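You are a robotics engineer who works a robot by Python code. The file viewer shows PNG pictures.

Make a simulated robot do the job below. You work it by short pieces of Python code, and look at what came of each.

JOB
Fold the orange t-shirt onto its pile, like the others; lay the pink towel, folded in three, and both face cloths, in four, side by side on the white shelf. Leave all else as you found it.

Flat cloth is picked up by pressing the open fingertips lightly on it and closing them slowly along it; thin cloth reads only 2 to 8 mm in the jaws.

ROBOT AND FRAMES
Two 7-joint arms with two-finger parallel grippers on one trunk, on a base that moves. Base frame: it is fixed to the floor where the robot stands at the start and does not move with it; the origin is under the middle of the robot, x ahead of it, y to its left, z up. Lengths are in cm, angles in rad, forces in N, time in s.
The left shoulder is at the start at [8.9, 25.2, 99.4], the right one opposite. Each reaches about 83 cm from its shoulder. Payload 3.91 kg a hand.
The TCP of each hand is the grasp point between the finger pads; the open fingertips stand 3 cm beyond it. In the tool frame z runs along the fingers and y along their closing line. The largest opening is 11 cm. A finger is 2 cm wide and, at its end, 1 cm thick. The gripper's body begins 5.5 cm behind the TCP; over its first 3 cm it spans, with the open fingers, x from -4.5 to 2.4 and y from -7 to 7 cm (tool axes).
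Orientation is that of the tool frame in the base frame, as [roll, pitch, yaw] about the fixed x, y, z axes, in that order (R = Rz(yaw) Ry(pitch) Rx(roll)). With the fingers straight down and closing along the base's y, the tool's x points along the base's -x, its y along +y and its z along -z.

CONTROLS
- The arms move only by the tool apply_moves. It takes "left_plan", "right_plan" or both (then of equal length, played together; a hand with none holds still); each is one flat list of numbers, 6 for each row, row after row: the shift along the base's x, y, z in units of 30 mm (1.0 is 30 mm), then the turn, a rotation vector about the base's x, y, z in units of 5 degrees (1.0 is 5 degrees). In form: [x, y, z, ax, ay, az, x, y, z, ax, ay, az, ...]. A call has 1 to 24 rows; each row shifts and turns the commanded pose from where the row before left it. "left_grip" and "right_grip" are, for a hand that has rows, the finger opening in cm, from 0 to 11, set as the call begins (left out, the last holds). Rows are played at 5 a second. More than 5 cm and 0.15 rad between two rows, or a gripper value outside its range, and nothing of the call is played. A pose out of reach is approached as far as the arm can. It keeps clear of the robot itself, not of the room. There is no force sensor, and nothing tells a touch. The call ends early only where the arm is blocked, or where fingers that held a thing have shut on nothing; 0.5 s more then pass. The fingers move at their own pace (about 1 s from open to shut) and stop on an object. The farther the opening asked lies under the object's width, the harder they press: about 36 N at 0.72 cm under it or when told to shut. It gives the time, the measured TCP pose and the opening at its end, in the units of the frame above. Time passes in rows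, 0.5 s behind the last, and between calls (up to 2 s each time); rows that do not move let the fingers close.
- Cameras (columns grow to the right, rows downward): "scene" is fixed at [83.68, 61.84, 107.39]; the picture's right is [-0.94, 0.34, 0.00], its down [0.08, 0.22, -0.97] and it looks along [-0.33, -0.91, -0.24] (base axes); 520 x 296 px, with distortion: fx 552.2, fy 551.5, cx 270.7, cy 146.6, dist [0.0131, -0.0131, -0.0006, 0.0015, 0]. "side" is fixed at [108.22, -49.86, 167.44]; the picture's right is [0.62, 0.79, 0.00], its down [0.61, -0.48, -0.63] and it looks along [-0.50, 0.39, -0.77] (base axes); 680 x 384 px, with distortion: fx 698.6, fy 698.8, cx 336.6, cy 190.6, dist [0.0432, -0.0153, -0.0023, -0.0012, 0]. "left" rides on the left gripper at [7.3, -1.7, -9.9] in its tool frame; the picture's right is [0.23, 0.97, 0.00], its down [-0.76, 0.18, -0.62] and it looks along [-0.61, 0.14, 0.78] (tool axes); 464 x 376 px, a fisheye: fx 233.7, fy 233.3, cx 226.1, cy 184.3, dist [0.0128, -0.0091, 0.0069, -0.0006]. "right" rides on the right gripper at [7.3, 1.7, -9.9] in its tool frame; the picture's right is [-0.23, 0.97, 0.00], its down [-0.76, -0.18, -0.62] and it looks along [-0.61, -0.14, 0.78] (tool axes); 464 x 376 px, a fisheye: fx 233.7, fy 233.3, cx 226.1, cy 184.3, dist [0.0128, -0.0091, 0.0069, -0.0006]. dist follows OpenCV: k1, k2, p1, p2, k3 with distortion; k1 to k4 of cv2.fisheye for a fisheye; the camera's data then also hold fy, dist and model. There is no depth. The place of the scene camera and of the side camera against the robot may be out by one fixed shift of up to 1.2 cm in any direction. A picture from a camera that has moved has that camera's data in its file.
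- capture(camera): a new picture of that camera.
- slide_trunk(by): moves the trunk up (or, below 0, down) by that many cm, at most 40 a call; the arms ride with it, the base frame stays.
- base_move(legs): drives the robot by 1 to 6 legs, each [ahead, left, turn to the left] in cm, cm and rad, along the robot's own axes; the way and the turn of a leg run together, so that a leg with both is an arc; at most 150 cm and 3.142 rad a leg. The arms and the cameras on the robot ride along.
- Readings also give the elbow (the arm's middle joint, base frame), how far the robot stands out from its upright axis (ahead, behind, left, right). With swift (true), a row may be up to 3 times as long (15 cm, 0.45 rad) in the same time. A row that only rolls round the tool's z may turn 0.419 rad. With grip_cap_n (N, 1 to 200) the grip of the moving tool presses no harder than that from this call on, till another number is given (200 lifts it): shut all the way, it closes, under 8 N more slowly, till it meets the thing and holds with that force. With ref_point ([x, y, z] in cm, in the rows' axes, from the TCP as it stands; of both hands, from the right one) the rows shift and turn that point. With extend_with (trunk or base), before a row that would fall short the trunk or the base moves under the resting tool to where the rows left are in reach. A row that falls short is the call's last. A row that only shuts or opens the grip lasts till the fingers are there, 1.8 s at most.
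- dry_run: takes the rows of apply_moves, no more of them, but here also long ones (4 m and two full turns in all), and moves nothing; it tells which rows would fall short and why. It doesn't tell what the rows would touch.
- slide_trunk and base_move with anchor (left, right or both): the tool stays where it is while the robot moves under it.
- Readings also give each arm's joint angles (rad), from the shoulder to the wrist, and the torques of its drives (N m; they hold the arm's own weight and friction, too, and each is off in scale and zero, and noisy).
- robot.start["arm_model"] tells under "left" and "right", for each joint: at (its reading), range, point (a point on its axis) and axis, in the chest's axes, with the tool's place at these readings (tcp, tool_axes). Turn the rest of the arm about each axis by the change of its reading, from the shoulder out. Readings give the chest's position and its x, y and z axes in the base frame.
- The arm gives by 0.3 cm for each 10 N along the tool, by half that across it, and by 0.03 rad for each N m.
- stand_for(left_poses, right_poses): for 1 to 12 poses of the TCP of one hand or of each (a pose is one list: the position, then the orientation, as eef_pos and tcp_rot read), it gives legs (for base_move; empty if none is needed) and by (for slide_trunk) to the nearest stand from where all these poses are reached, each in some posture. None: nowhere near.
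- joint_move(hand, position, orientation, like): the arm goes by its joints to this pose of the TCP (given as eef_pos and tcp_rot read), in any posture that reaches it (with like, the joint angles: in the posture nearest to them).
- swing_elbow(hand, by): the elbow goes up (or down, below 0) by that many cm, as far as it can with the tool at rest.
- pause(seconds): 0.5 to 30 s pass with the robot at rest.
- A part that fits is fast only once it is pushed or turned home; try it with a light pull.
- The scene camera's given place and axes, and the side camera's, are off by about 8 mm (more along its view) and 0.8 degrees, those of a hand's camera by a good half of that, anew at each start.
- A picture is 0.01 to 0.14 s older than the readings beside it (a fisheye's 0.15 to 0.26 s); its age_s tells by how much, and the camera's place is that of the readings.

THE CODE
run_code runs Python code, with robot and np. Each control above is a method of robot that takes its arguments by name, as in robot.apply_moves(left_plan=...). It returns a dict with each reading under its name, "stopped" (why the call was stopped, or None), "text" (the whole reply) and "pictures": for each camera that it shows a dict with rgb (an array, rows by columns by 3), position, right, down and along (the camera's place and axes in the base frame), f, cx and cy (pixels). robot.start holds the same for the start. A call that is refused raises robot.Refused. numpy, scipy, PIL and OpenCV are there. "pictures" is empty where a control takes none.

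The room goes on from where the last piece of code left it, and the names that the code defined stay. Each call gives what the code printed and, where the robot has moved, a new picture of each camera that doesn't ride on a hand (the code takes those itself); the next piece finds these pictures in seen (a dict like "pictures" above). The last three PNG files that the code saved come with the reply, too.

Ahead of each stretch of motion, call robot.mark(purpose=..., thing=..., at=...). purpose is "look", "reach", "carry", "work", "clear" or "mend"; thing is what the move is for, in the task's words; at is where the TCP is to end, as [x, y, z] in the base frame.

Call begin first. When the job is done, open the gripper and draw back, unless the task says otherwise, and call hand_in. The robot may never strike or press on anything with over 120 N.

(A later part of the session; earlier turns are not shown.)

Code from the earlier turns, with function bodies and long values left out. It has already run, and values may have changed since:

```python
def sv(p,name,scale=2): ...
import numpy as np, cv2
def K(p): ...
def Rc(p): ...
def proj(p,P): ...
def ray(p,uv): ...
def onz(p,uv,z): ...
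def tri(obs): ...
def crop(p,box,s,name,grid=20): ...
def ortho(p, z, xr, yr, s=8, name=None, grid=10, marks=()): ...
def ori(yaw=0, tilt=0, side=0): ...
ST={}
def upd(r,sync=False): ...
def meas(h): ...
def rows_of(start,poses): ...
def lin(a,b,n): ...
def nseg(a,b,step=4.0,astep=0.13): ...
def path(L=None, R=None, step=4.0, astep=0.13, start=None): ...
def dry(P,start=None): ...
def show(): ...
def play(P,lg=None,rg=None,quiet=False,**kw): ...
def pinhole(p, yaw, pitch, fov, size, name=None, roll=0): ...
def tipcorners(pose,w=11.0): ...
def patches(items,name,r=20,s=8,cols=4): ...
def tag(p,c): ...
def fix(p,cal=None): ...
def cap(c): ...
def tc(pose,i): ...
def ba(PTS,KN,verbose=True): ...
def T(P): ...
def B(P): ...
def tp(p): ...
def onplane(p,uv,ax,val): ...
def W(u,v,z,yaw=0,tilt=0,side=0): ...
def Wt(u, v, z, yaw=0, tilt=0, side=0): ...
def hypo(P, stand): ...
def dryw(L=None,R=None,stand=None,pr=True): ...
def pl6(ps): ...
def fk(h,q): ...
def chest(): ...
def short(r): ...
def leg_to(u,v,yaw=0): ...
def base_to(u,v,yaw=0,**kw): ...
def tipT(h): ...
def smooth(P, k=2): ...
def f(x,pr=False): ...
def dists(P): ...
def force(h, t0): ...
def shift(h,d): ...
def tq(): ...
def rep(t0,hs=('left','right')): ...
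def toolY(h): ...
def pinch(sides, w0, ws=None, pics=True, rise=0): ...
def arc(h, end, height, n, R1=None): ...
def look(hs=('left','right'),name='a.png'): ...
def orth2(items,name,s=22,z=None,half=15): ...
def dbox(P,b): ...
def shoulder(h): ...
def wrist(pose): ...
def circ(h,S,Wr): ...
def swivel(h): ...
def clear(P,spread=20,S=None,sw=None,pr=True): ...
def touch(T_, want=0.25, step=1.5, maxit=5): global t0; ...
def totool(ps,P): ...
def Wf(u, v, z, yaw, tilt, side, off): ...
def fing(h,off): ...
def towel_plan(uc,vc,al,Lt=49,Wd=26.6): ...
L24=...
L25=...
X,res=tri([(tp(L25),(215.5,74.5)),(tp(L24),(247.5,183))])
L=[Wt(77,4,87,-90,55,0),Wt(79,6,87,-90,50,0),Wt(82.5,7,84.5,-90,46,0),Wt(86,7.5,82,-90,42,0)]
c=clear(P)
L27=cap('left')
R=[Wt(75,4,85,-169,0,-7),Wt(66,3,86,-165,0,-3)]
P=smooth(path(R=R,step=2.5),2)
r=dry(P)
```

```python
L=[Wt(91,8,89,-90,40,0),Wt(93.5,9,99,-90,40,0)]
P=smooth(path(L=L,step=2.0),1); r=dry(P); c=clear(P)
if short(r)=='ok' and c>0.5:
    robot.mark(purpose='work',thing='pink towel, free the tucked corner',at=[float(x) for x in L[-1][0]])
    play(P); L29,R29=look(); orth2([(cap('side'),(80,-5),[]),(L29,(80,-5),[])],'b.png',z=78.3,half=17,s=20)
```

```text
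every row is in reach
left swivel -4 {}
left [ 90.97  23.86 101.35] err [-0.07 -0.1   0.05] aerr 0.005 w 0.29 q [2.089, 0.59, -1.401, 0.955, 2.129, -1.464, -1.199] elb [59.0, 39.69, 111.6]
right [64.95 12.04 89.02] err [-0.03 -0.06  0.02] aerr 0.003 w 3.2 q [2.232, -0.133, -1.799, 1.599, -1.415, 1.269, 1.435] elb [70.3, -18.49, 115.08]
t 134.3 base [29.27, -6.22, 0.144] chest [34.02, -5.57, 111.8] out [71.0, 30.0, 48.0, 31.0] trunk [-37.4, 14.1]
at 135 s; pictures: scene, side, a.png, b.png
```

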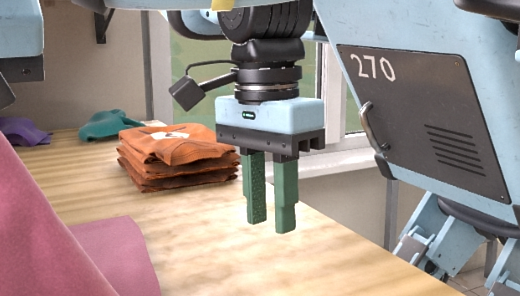

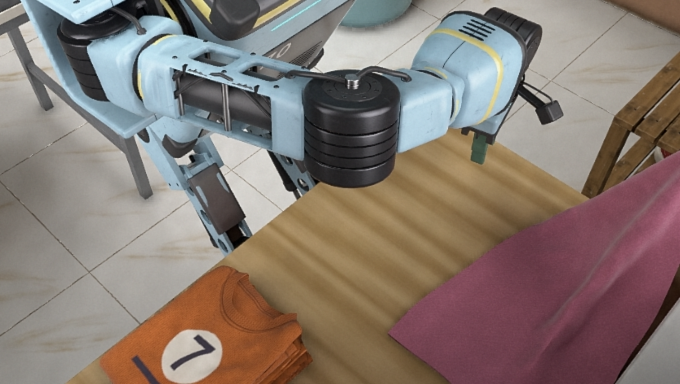

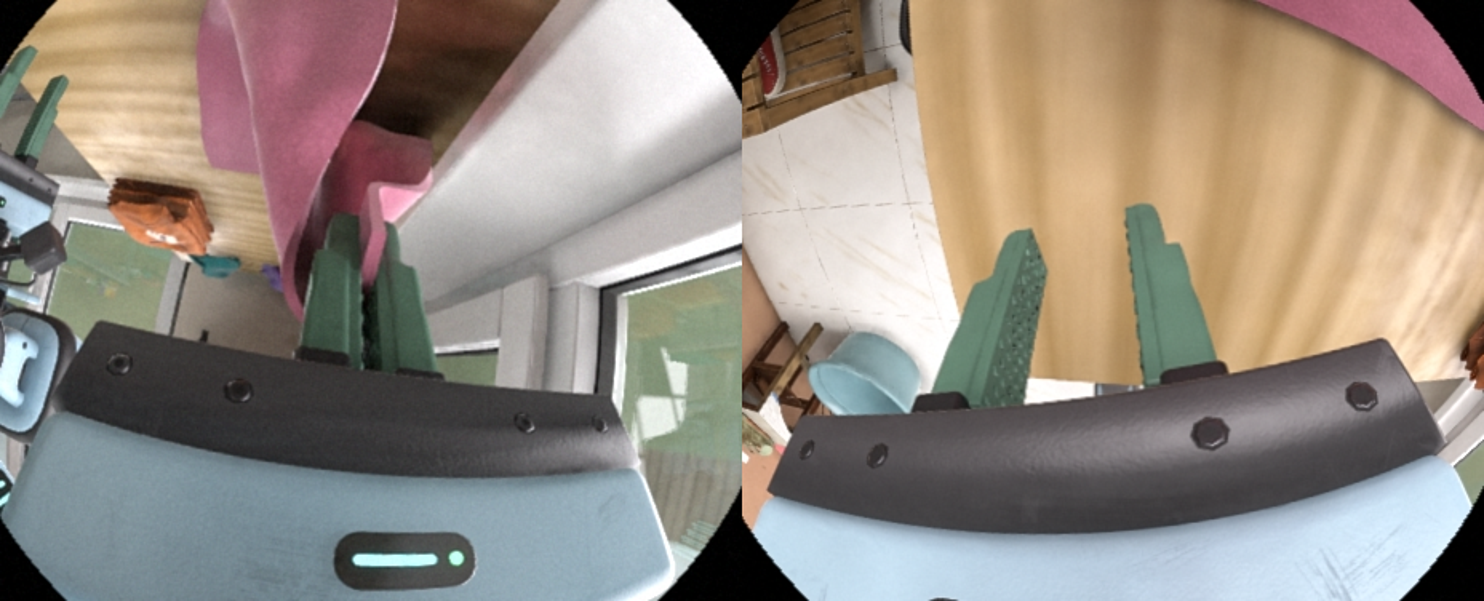

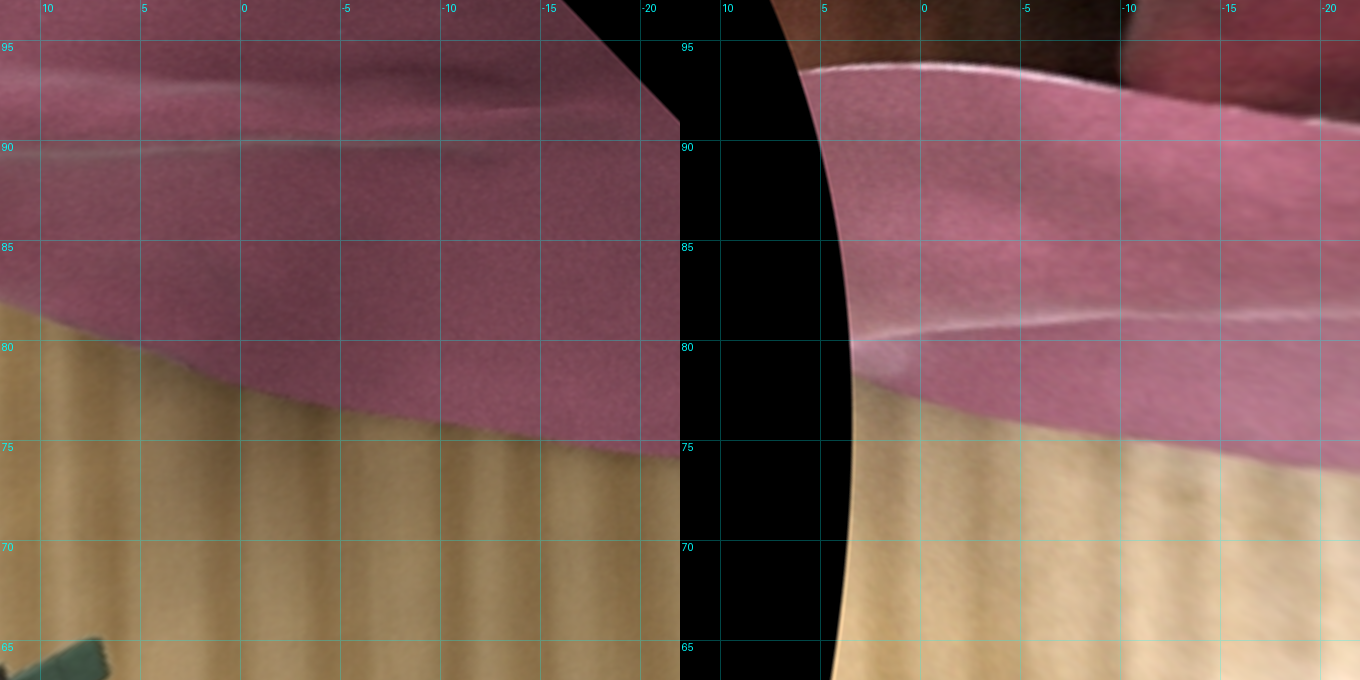

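```python
SD7=cap('side'); crop(SD7,(360,100,680,384),4,'a.png'); ortho(tp(SD7),78.3,(55,108),(-40,35),15,'b.png',grid=5)
V=pinhole(tp(L29),-90,55,120,(1100,1000),'c.png')
print(tp(L29)['position'],proj(tp(SD7),[tipT('left')]))
```

```text
[ 91.75345548  22.60594418 104.23007182] [[694.962699   165.81478079]]
at 137 s; pictures: a.png, b.png, c.png
```

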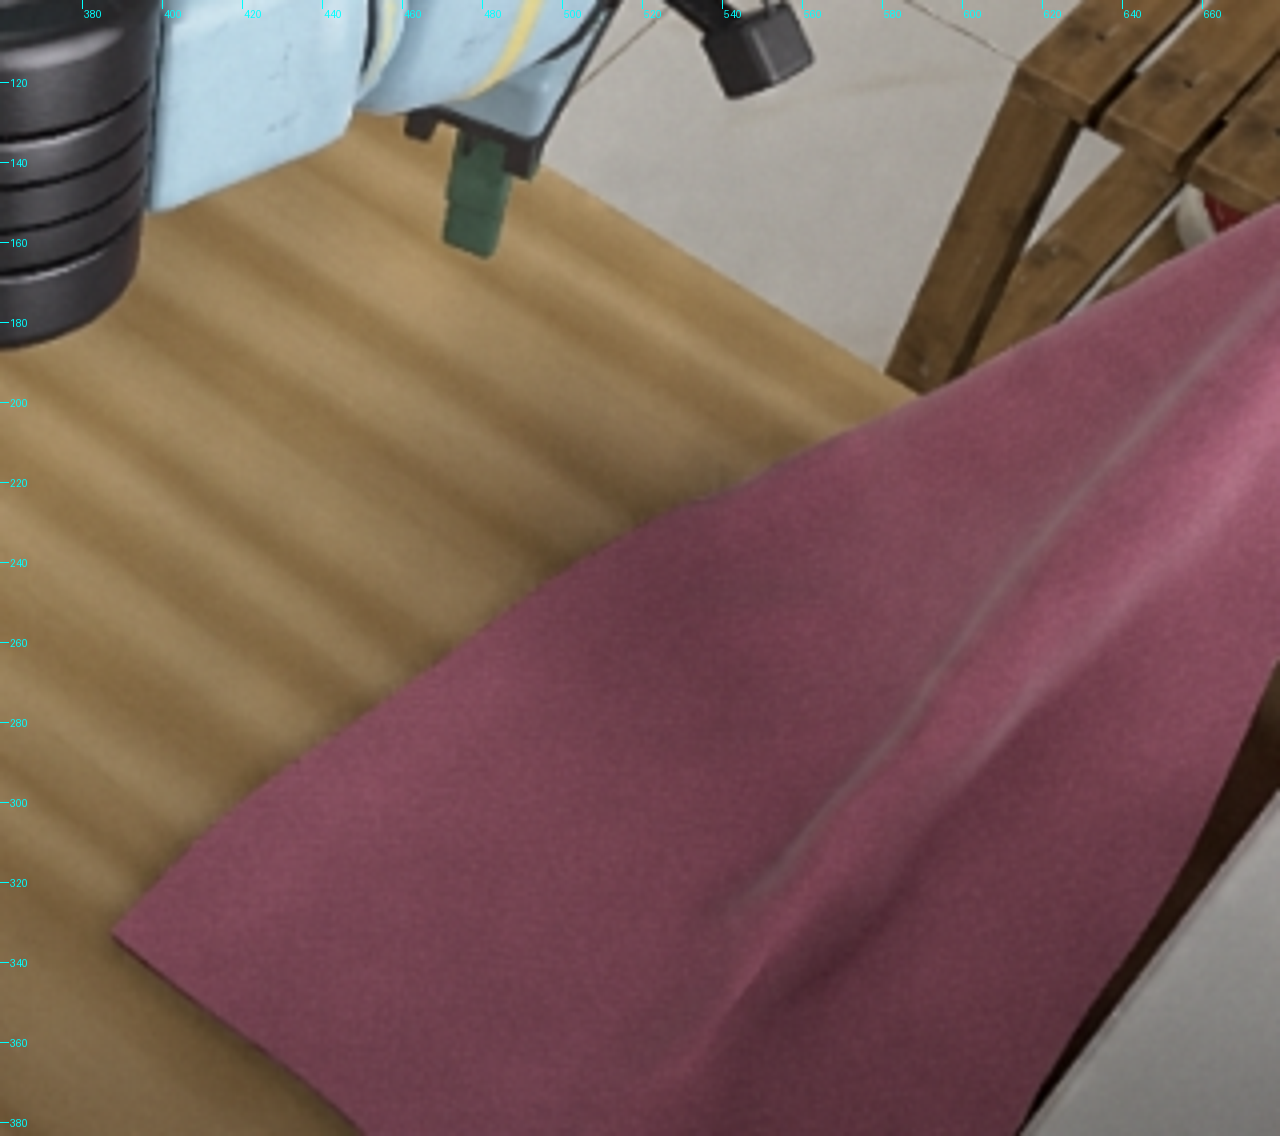

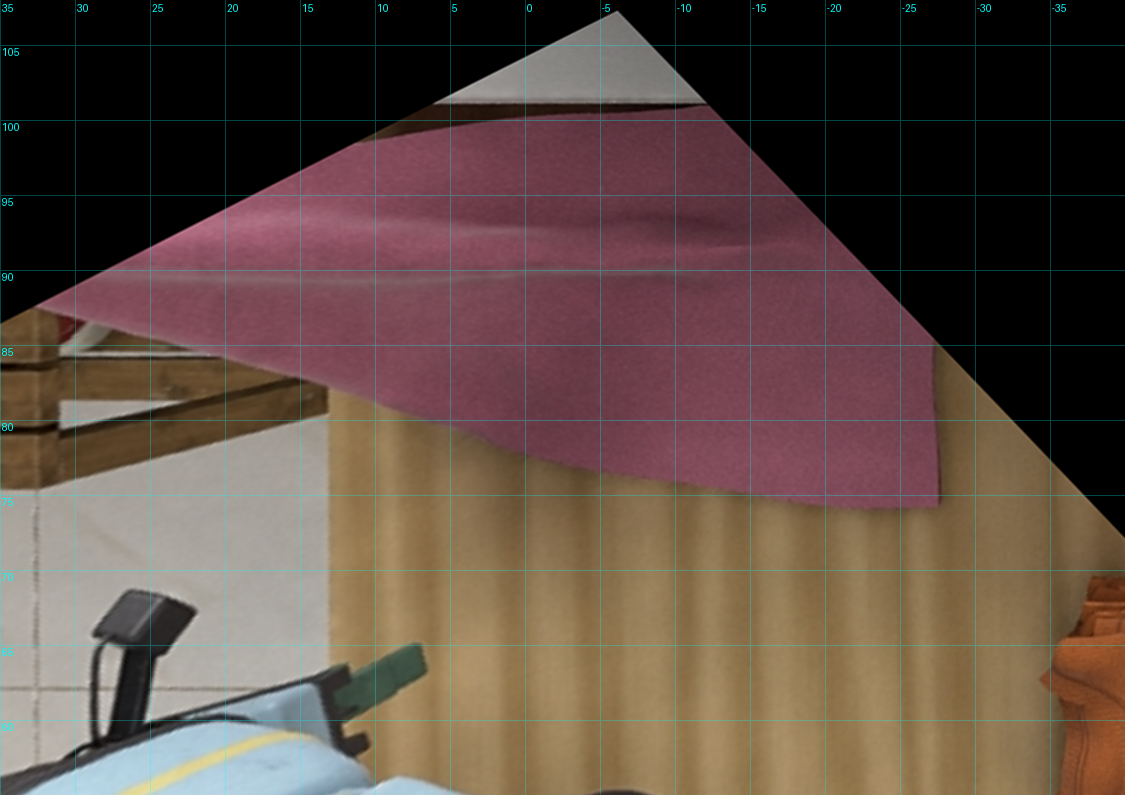

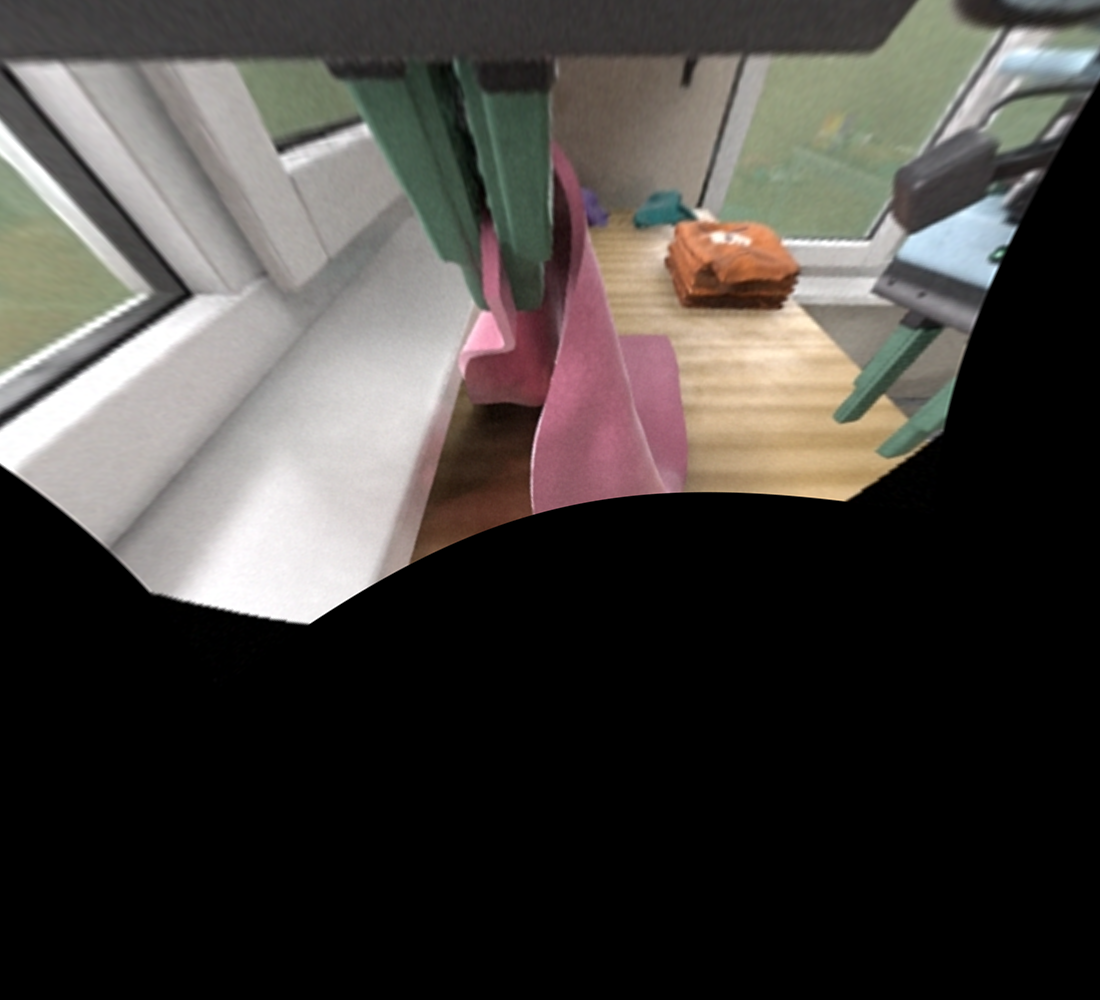

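```python
L=[Wt(89,6,104,-90,40,0),Wt(79,1,106,-90,40,0),Wt(68,-3,105.5,-90,40,0)]
R=[Wt(61,-8,87,-168,0,0),Wt(57.5,-18,87,-170,0,0),Wt(57,-21,87,-170,0,0)]
P=smooth(path(L=L,R=R,step=2.6),2); r=dry(P); c=clear(P)
if short(r)=='ok' and c>0.5:
    robot.mark(purpose='work',thing='pink towel, lay the leading edge out',at=[float(x) for x in Wt(92,-2,82,-90,42,0)[0]])
    play(P); L30,R30=look(); crop(cap('scene'),(0,0,340,296),3,'b.png')
```

```text
every row is in reach
left swivel -9 {}
right swivel 16 {}
left [ 67.33   8.5  107.84] err [-0.15  0.    0.04] aerr 0.005 w 0.29 q [2.243, 0.904, -1.382, 2.166, 2.039, -1.103, -0.3] elb [51.01, 46.9, 115.41]
right [ 59.37 -12.85  90.  ] err [-0.02 -0.07  0.  ] aerr 0.003 w 3.2 q [2.379, 0.515, -1.934, 2.475, -1.567, 1.234, 1.737] elb [70.2, -40.01, 119.09]
t 140.2 base [29.27, -6.22, 0.144] chest [33.98, -5.55, 112.01] out [46.0, 30.0, 56.0, 46.0] trunk [-37.4, 14.1]
at 141 s; pictures: scene, side, a.png, b.png
```

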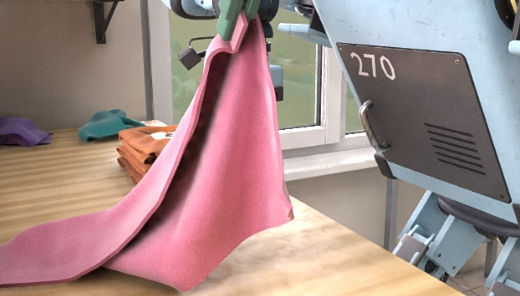

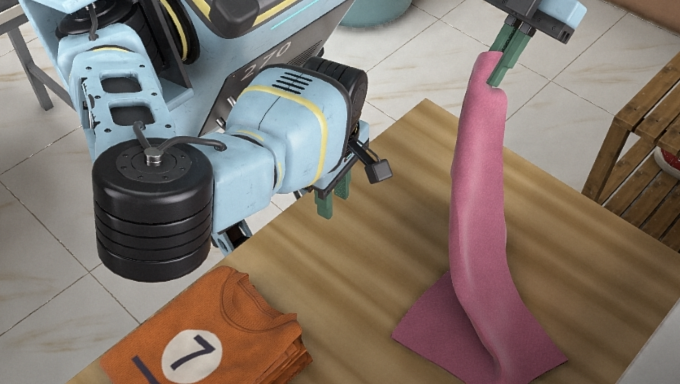

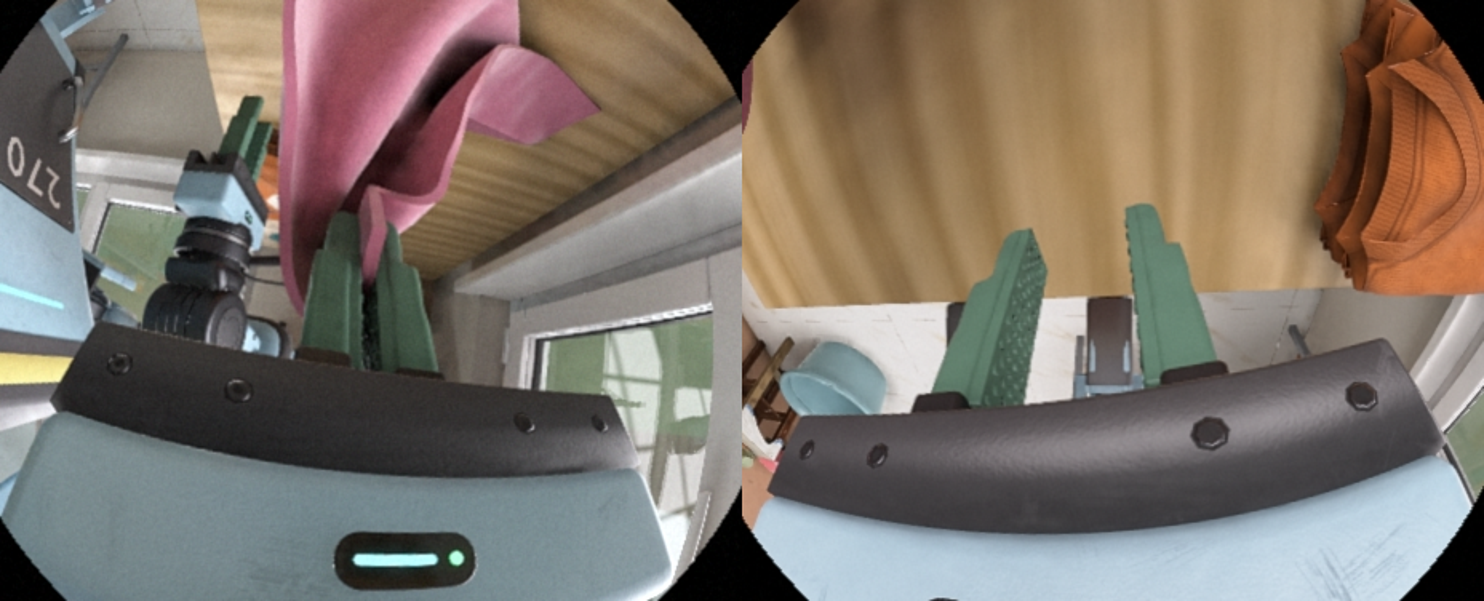

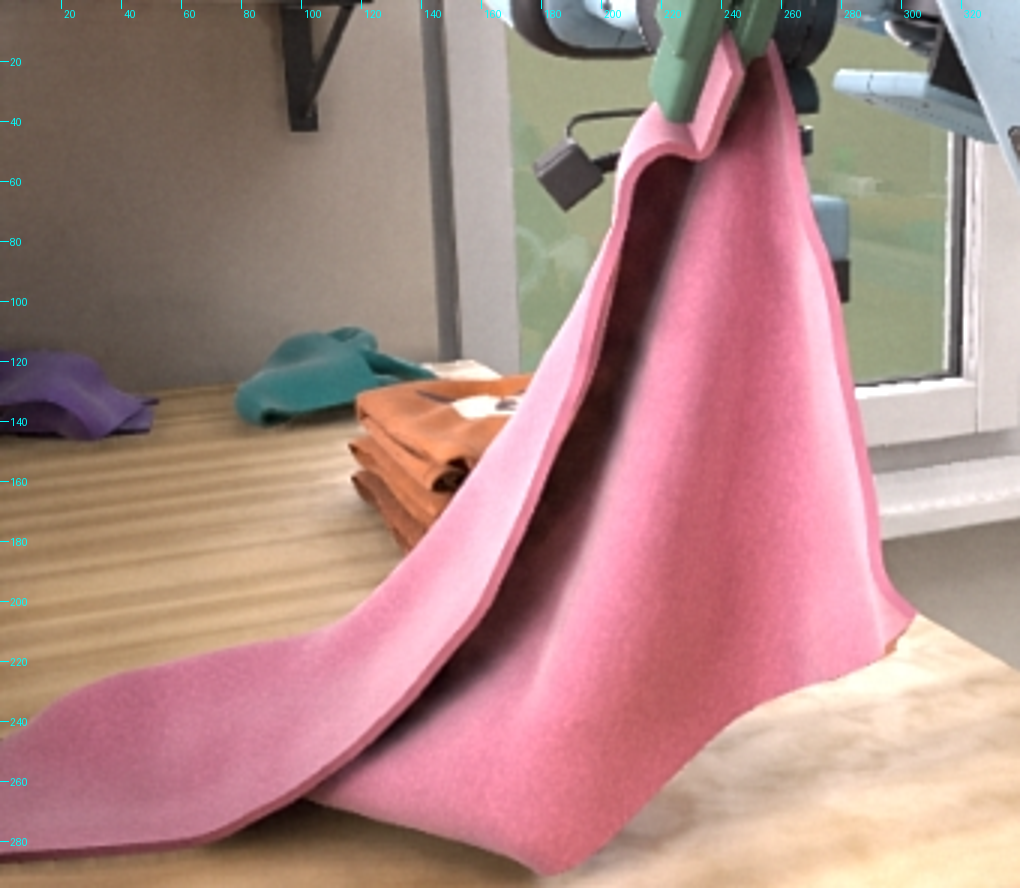

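```python
SC7=cap('scene'); sc7=tp(SC7); l30=tp(L30)
for v in(4,2,0,-2,-4):
    X=onplane(sc7,[(304,204),(293,180),(277,90),(258,14)],1,v); print(v,X.round(1).tolist(),proj(l30,X).round(0).tolist(),proj(tp(R30),X[:1]).round(0).tolist())
print(proj(sc7,[tipT('left')]),tipT('left'))
crop(L30,(140,0,400,220),4,'a.png'); crop(R30,(0,0,100,140),6,'b.png',10); crop(SC7,(250,150,330,240),9,'c.png',10)
```

```text
4 [[63.2, 4.0, 88.1], [64.6, 4.0, 91.0], [66.6, 4.0, 100.6], [68.8, 4.0, 107.9]] [[216.0, -75.0], [229.0, -63.0], [242.0, 4.0], [278.0, 154.0]] [[-62.0, 130.0]]
2 [[61.9, 2.0, 87.2], [63.4, 2.0, 90.2], [65.5, 2.0, 100.3], [67.7, 2.0, 107.9]] [[201.0, -61.0], [211.0, -48.0], [214.0, 24.0], [235.0, 163.0]] [[-43.0, 133.0]]
0 [[60.6, 0.0, 86.3], [62.2, 0.0, 89.5], [64.4, 0.0, 99.9], [66.7, 0.0, 107.9]] [[188.0, -48.0], [196.0, -35.0], [192.0, 41.0], [205.0, 170.0]] [[-22.0, 137.0]]
-2 [[59.4, -2.0, 85.4], [61.0, -2.0, 88.7], [63.3, -2.0, 99.6], [65.7, -2.0, 107.8]] [[177.0, -37.0], [184.0, -22.0], [176.0, 55.0], [184.0, 175.0]] [[-0.0, 140.0]]
-4 [[58.1, -4.0, 84.6], [59.8, -4.0, 88.0], [62.2, -4.0, 99.3], [64.6, -4.0, 107.8]] [[168.0, -27.0], [173.0, -12.0], [163.0, 66.0], [168.0, 178.0]] [[23.0, 144.0]]
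[[235.55199408  36.14940101]] [ 67.84376065  -2.98064743 105.54550932]
at 143 s; pictures: a.png, b.png, c.png
```

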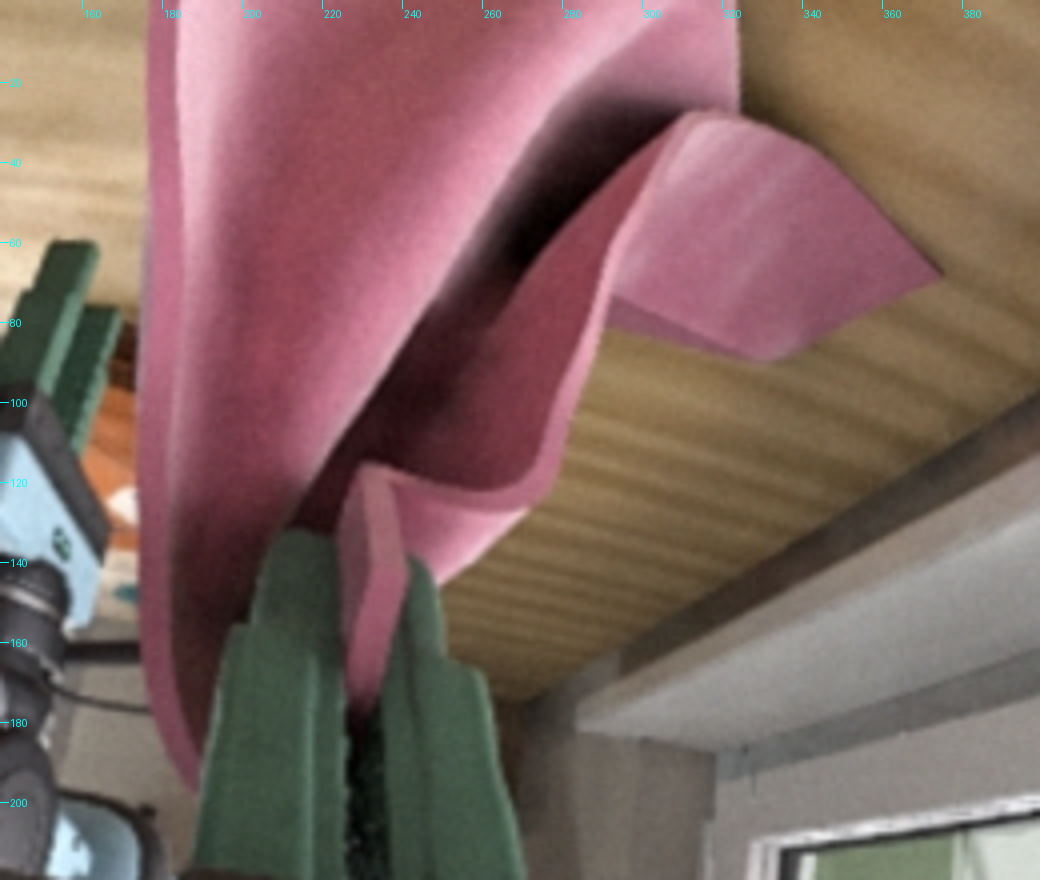

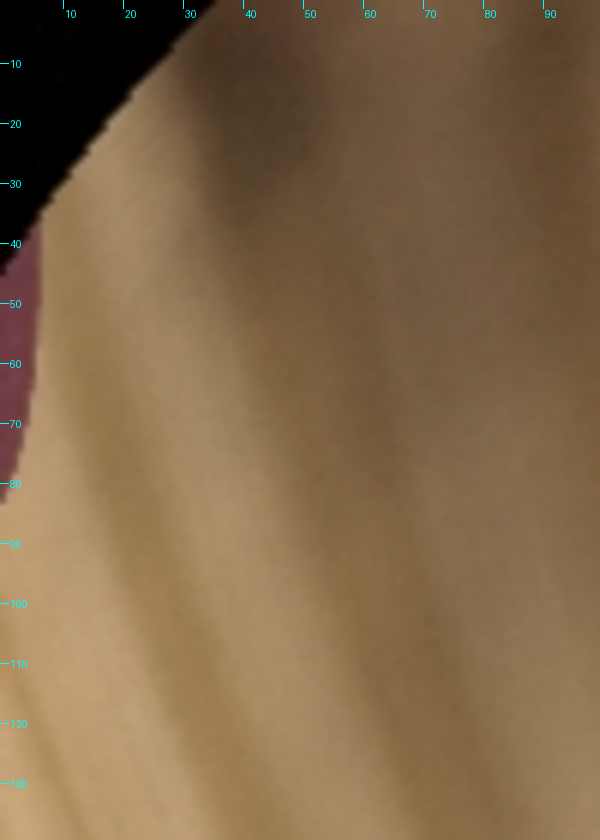

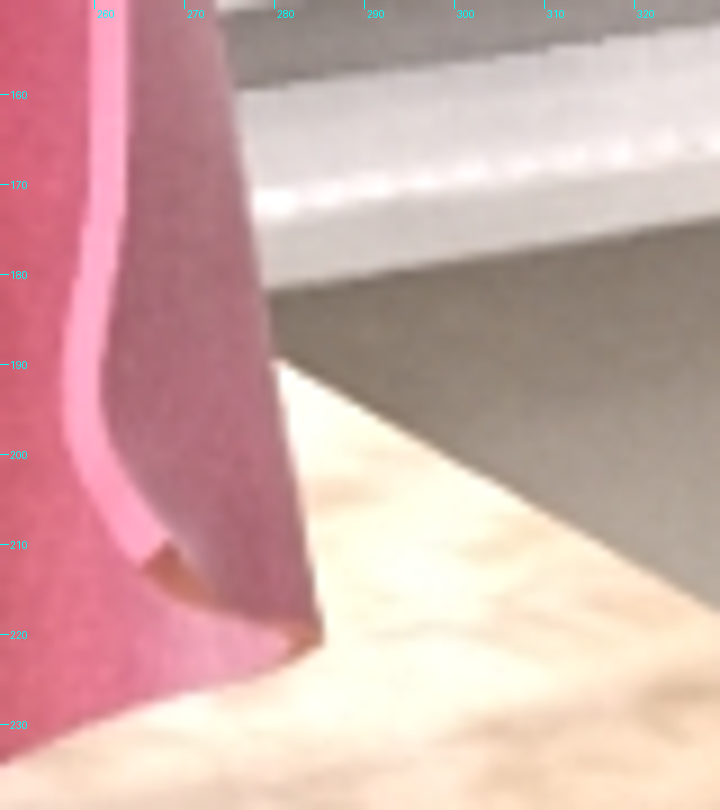

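```python
SC7=cap('scene'); sc7=tp(SC7); L31,R31=look(); l31=tp(L31); SD8=cap('side')
crop(SC7,(0,0,340,296),3,'b.png'); crop(SD8,(360,20,620,384),3,'c.png')
for v in(6,4,2,0,-2):
    X=onplane(sc7,[(267,211),(259,190),(285,220)],1,v); print(v,X.round(1).tolist(),proj(l31,X).round(0).tolist(),proj(tp(SD8),X).round(0).tolist())
```

```text
6 [[68.8, 6.0, 88.9], [69.7, 6.0, 91.3], [66.7, 6.0, 87.6]] [[290.0, -76.0], [304.0, -65.0], [264.0, -87.0]] [[507.0, 135.0], [515.0, 128.0], [495.0, 134.0]]
4 [[67.7, 4.0, 88.0], [68.6, 4.0, 90.5], [65.5, 4.0, 86.6]] [[270.0, -63.0], [281.0, -52.0], [246.0, -74.0]] [[493.0, 143.0], [501.0, 135.0], [480.0, 142.0]]
2 [[66.6, 2.0, 87.2], [67.6, 2.0, 89.7], [64.3, 2.0, 85.7]] [[252.0, -51.0], [261.0, -39.0], [230.0, -61.0]] [[479.0, 150.0], [487.0, 142.0], [466.0, 149.0]]
0 [[65.5, 0.0, 86.3], [66.6, 0.0, 89.0], [63.2, 0.0, 84.8]] [[237.0, -40.0], [244.0, -28.0], [216.0, -50.0]] [[464.0, 157.0], [472.0, 149.0], [451.0, 155.0]]
-2 [[64.5, -2.0, 85.4], [65.5, -2.0, 88.2], [62.0, -2.0, 83.9]] [[224.0, -30.0], [230.0, -17.0], [204.0, -39.0]] [[450.0, 164.0], [458.0, 156.0], [437.0, 162.0]]
at 145 s; pictures: a.png, b.png, c.png
```

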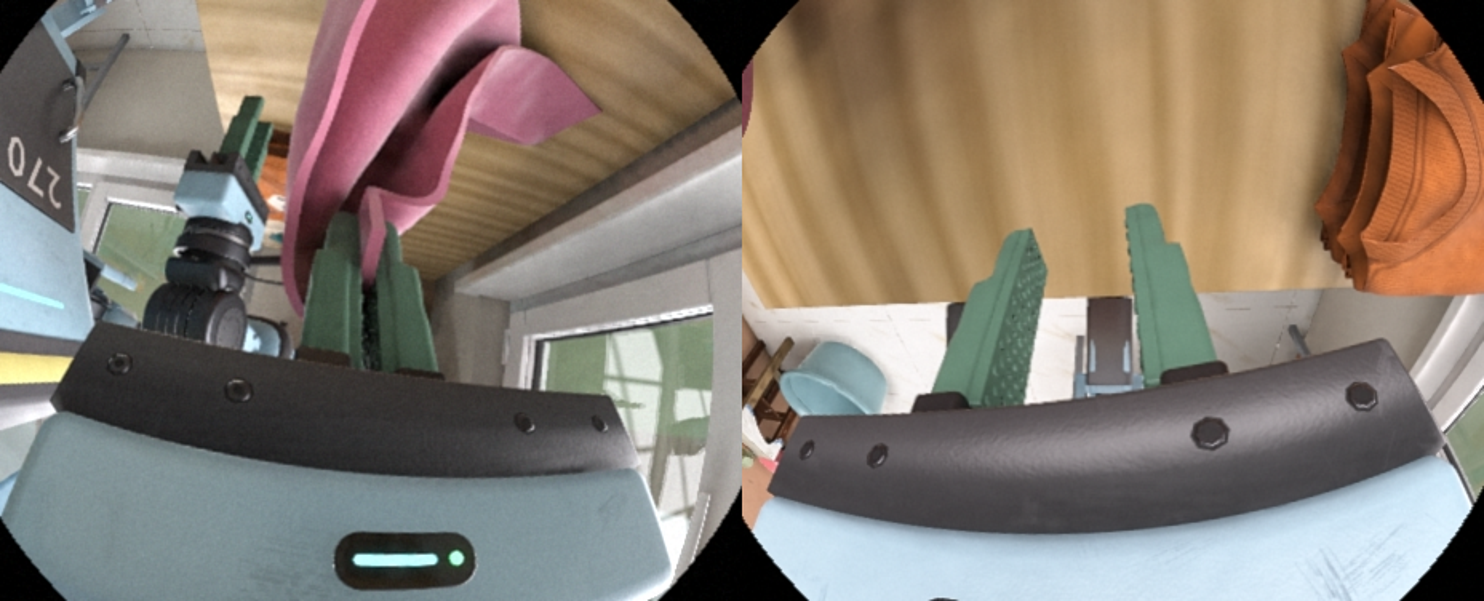

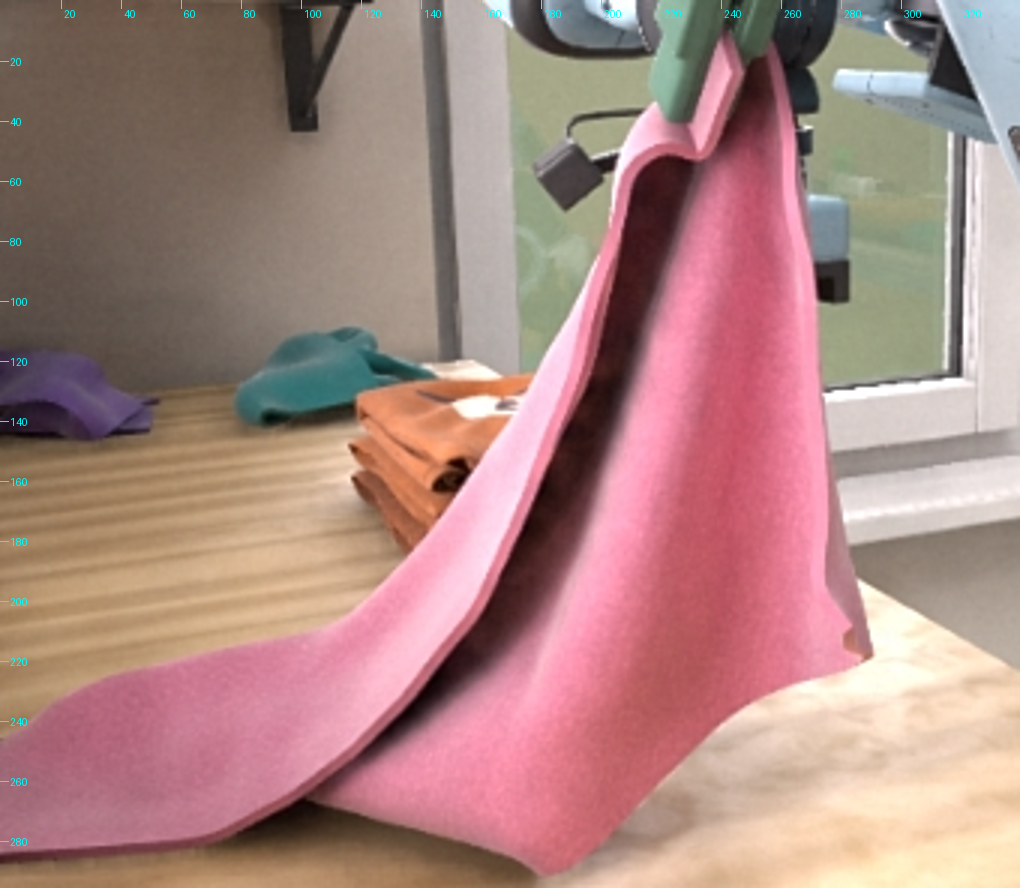

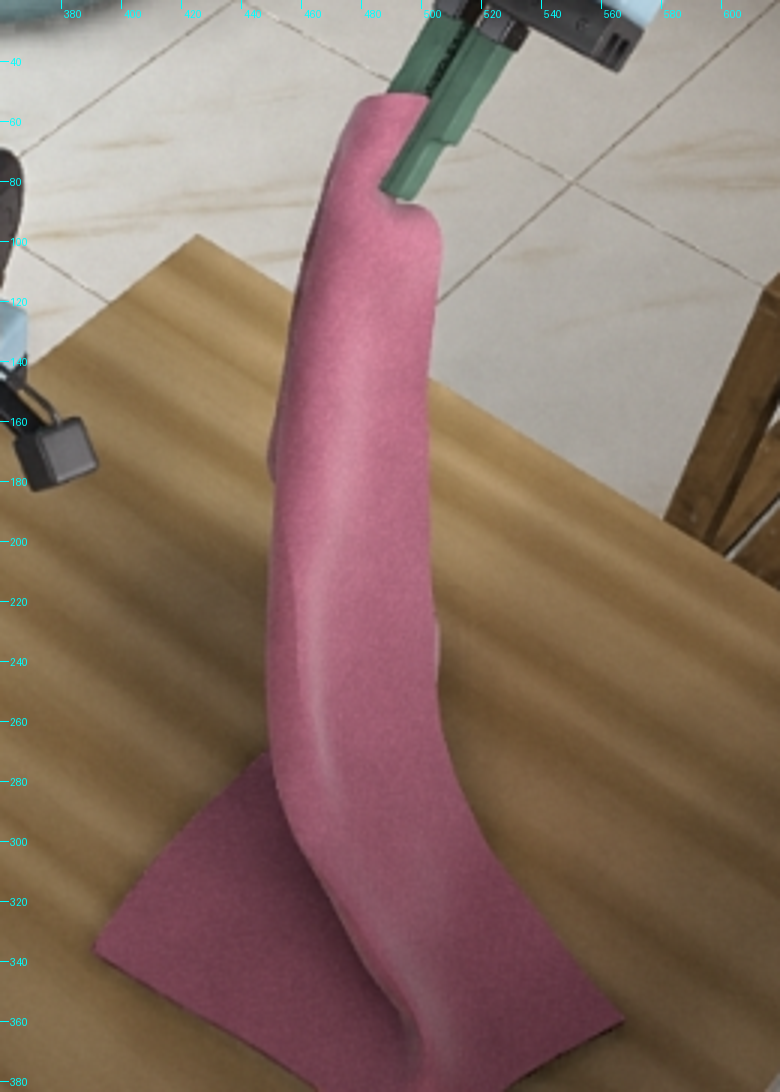

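```python
L=[Wt(69,-2,98.5,-90,40,0),Wt(79,-0.5,92,-90,40,0),Wt(88.5,1.5,83,-90,40,0)]
P=smooth(path(L=L,step=1.8),1); r=dry(P); c=clear(P)
if short(r)=='ok' and c>0.5:
    play(P); L32,R32=look(); ortho(tp(cap('side')),78.3,(50,108),(-40,20),15,'b.png',grid=5)
```

```text
every row is in reach
left swivel -5 {}
left [87.06 15.73 85.37] err [-0.08 -0.1   0.07] aerr 0.005 w 0.29 q [1.819, 0.621, -1.473, 1.276, 2.005, -1.079, -1.108] elb [57.51, 40.3, 103.9]
right [ 59.38 -12.82  90.01] err [-0.01 -0.04  0.01] aerr 0.003 w 3.2 q [2.381, 0.513, -1.932, 2.475, -1.566, 1.236, 1.737] elb [70.19, -39.94, 119.1]
t 149.7 base [29.27, -6.22, 0.144] chest [34.0, -5.55, 111.97] out [66.0, 30.0, 49.0, 46.0] trunk [-37.4, 14.1]
at 150 s; pictures: scene, side, a.png, b.png
```

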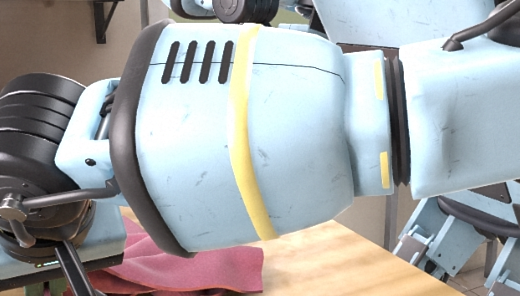

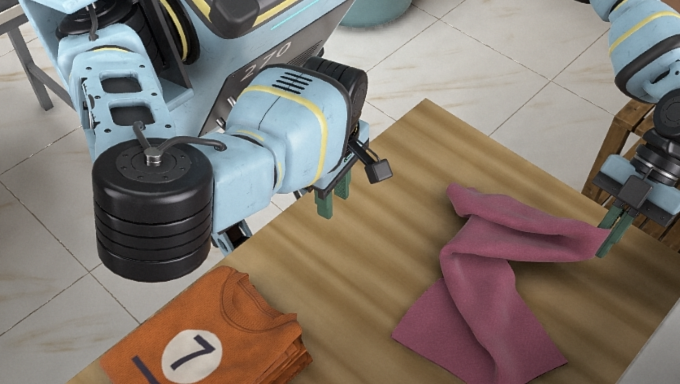

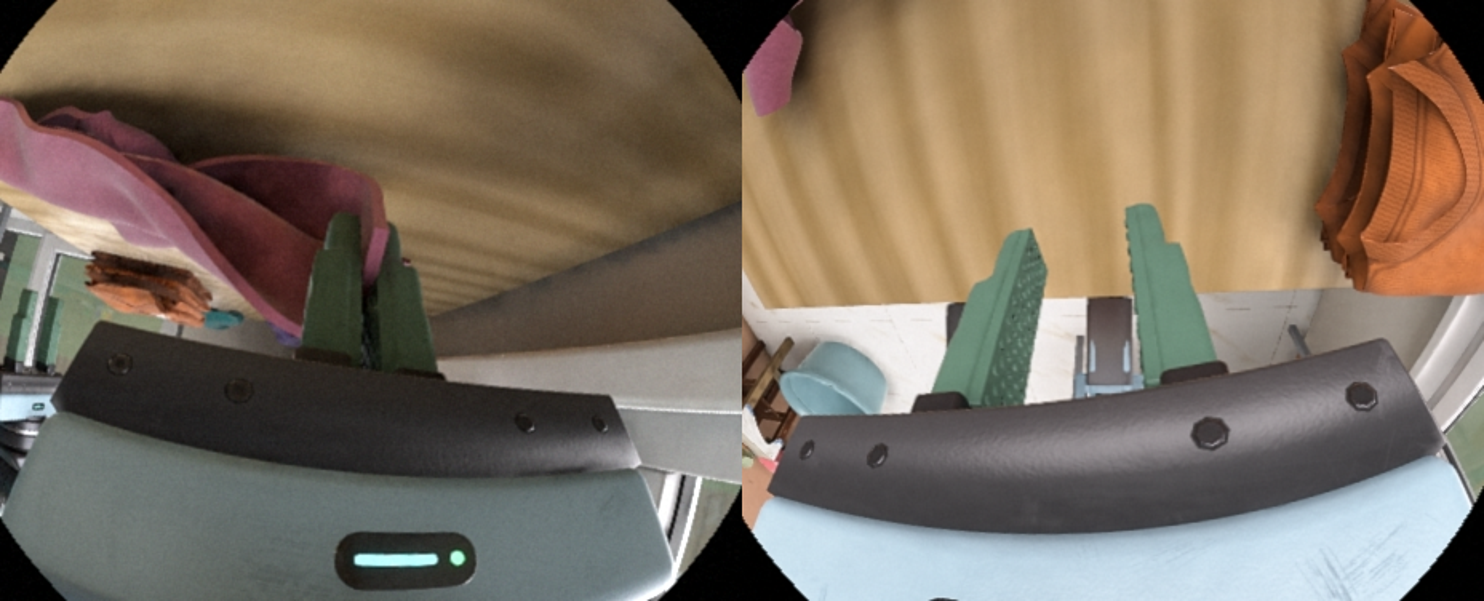

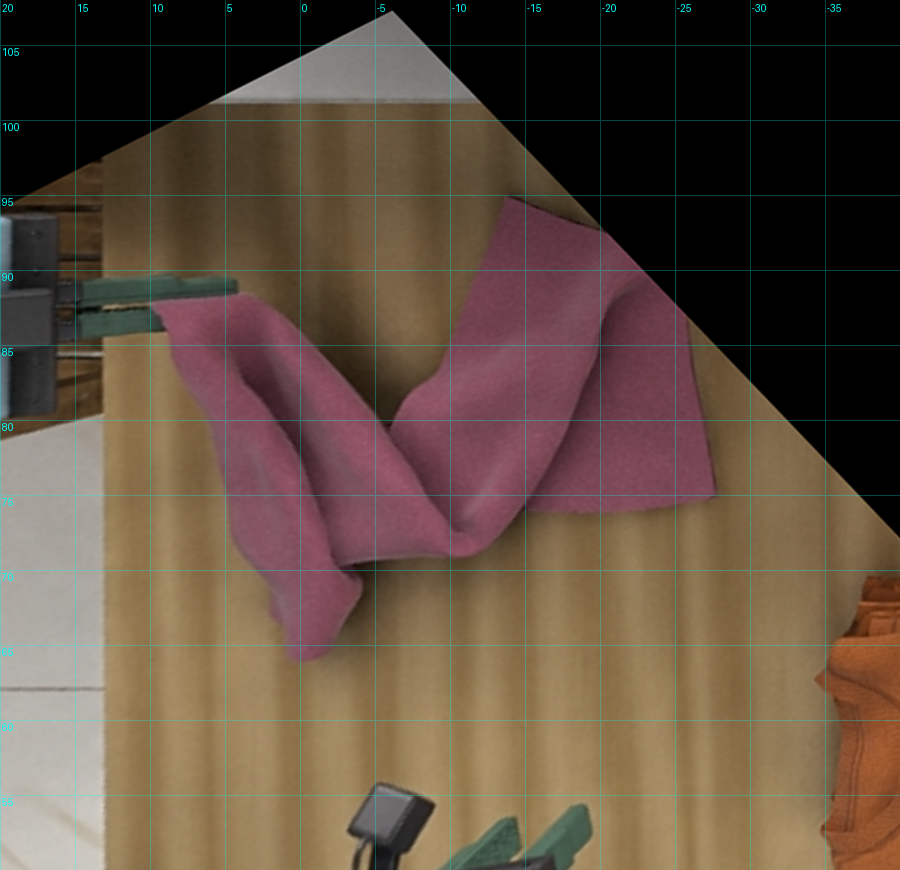

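```python
R=[Wt(60,-9,88,-170,0,0),Wt(64,-1,86,-170,0,0)]
P=smooth(path(R=R,step=3),2); r=dry(P); c=clear(P)
if short(r)=='ok':
    robot.mark(purpose='reach',thing='pink towel, near corner',at=[float(x) for x in B([66,-0.5,81.3])])
    play(P,rg=4.5); R33=cap('right'); crop(R33,(80,0,380,220),4,'a.png'); crop(cap('scene'),(130,200,330,296),6,'b.png',10); crop(cap('side'),(420,160,520,240),10,'c.png',10)
```

```text
every row is in reach
right swivel 19 {}
left [87.05 15.74 85.38] err [-0.09 -0.09  0.08] aerr 0.005 w 0.29 q [1.819, 0.621, -1.473, 1.279, 2.004, -1.079, -1.107] elb [57.51, 40.3, 103.9]
right [63.43  8.02 88.99] err [-0.08  0.01 -0.01] aerr 0.004 w 4.51 q [2.272, -0.065, -1.827, 1.763, -1.422, 1.274, 1.602] elb [70.79, -20.71, 116.61]
t 152.4 base [29.27, -6.21, 0.144] chest [34.01, -5.57, 111.94] out [66.0, 30.0, 49.0, 31.0] trunk [-37.4, 14.1]
at 153 s; pictures: scene, side, a.png, b.png, c.png
```

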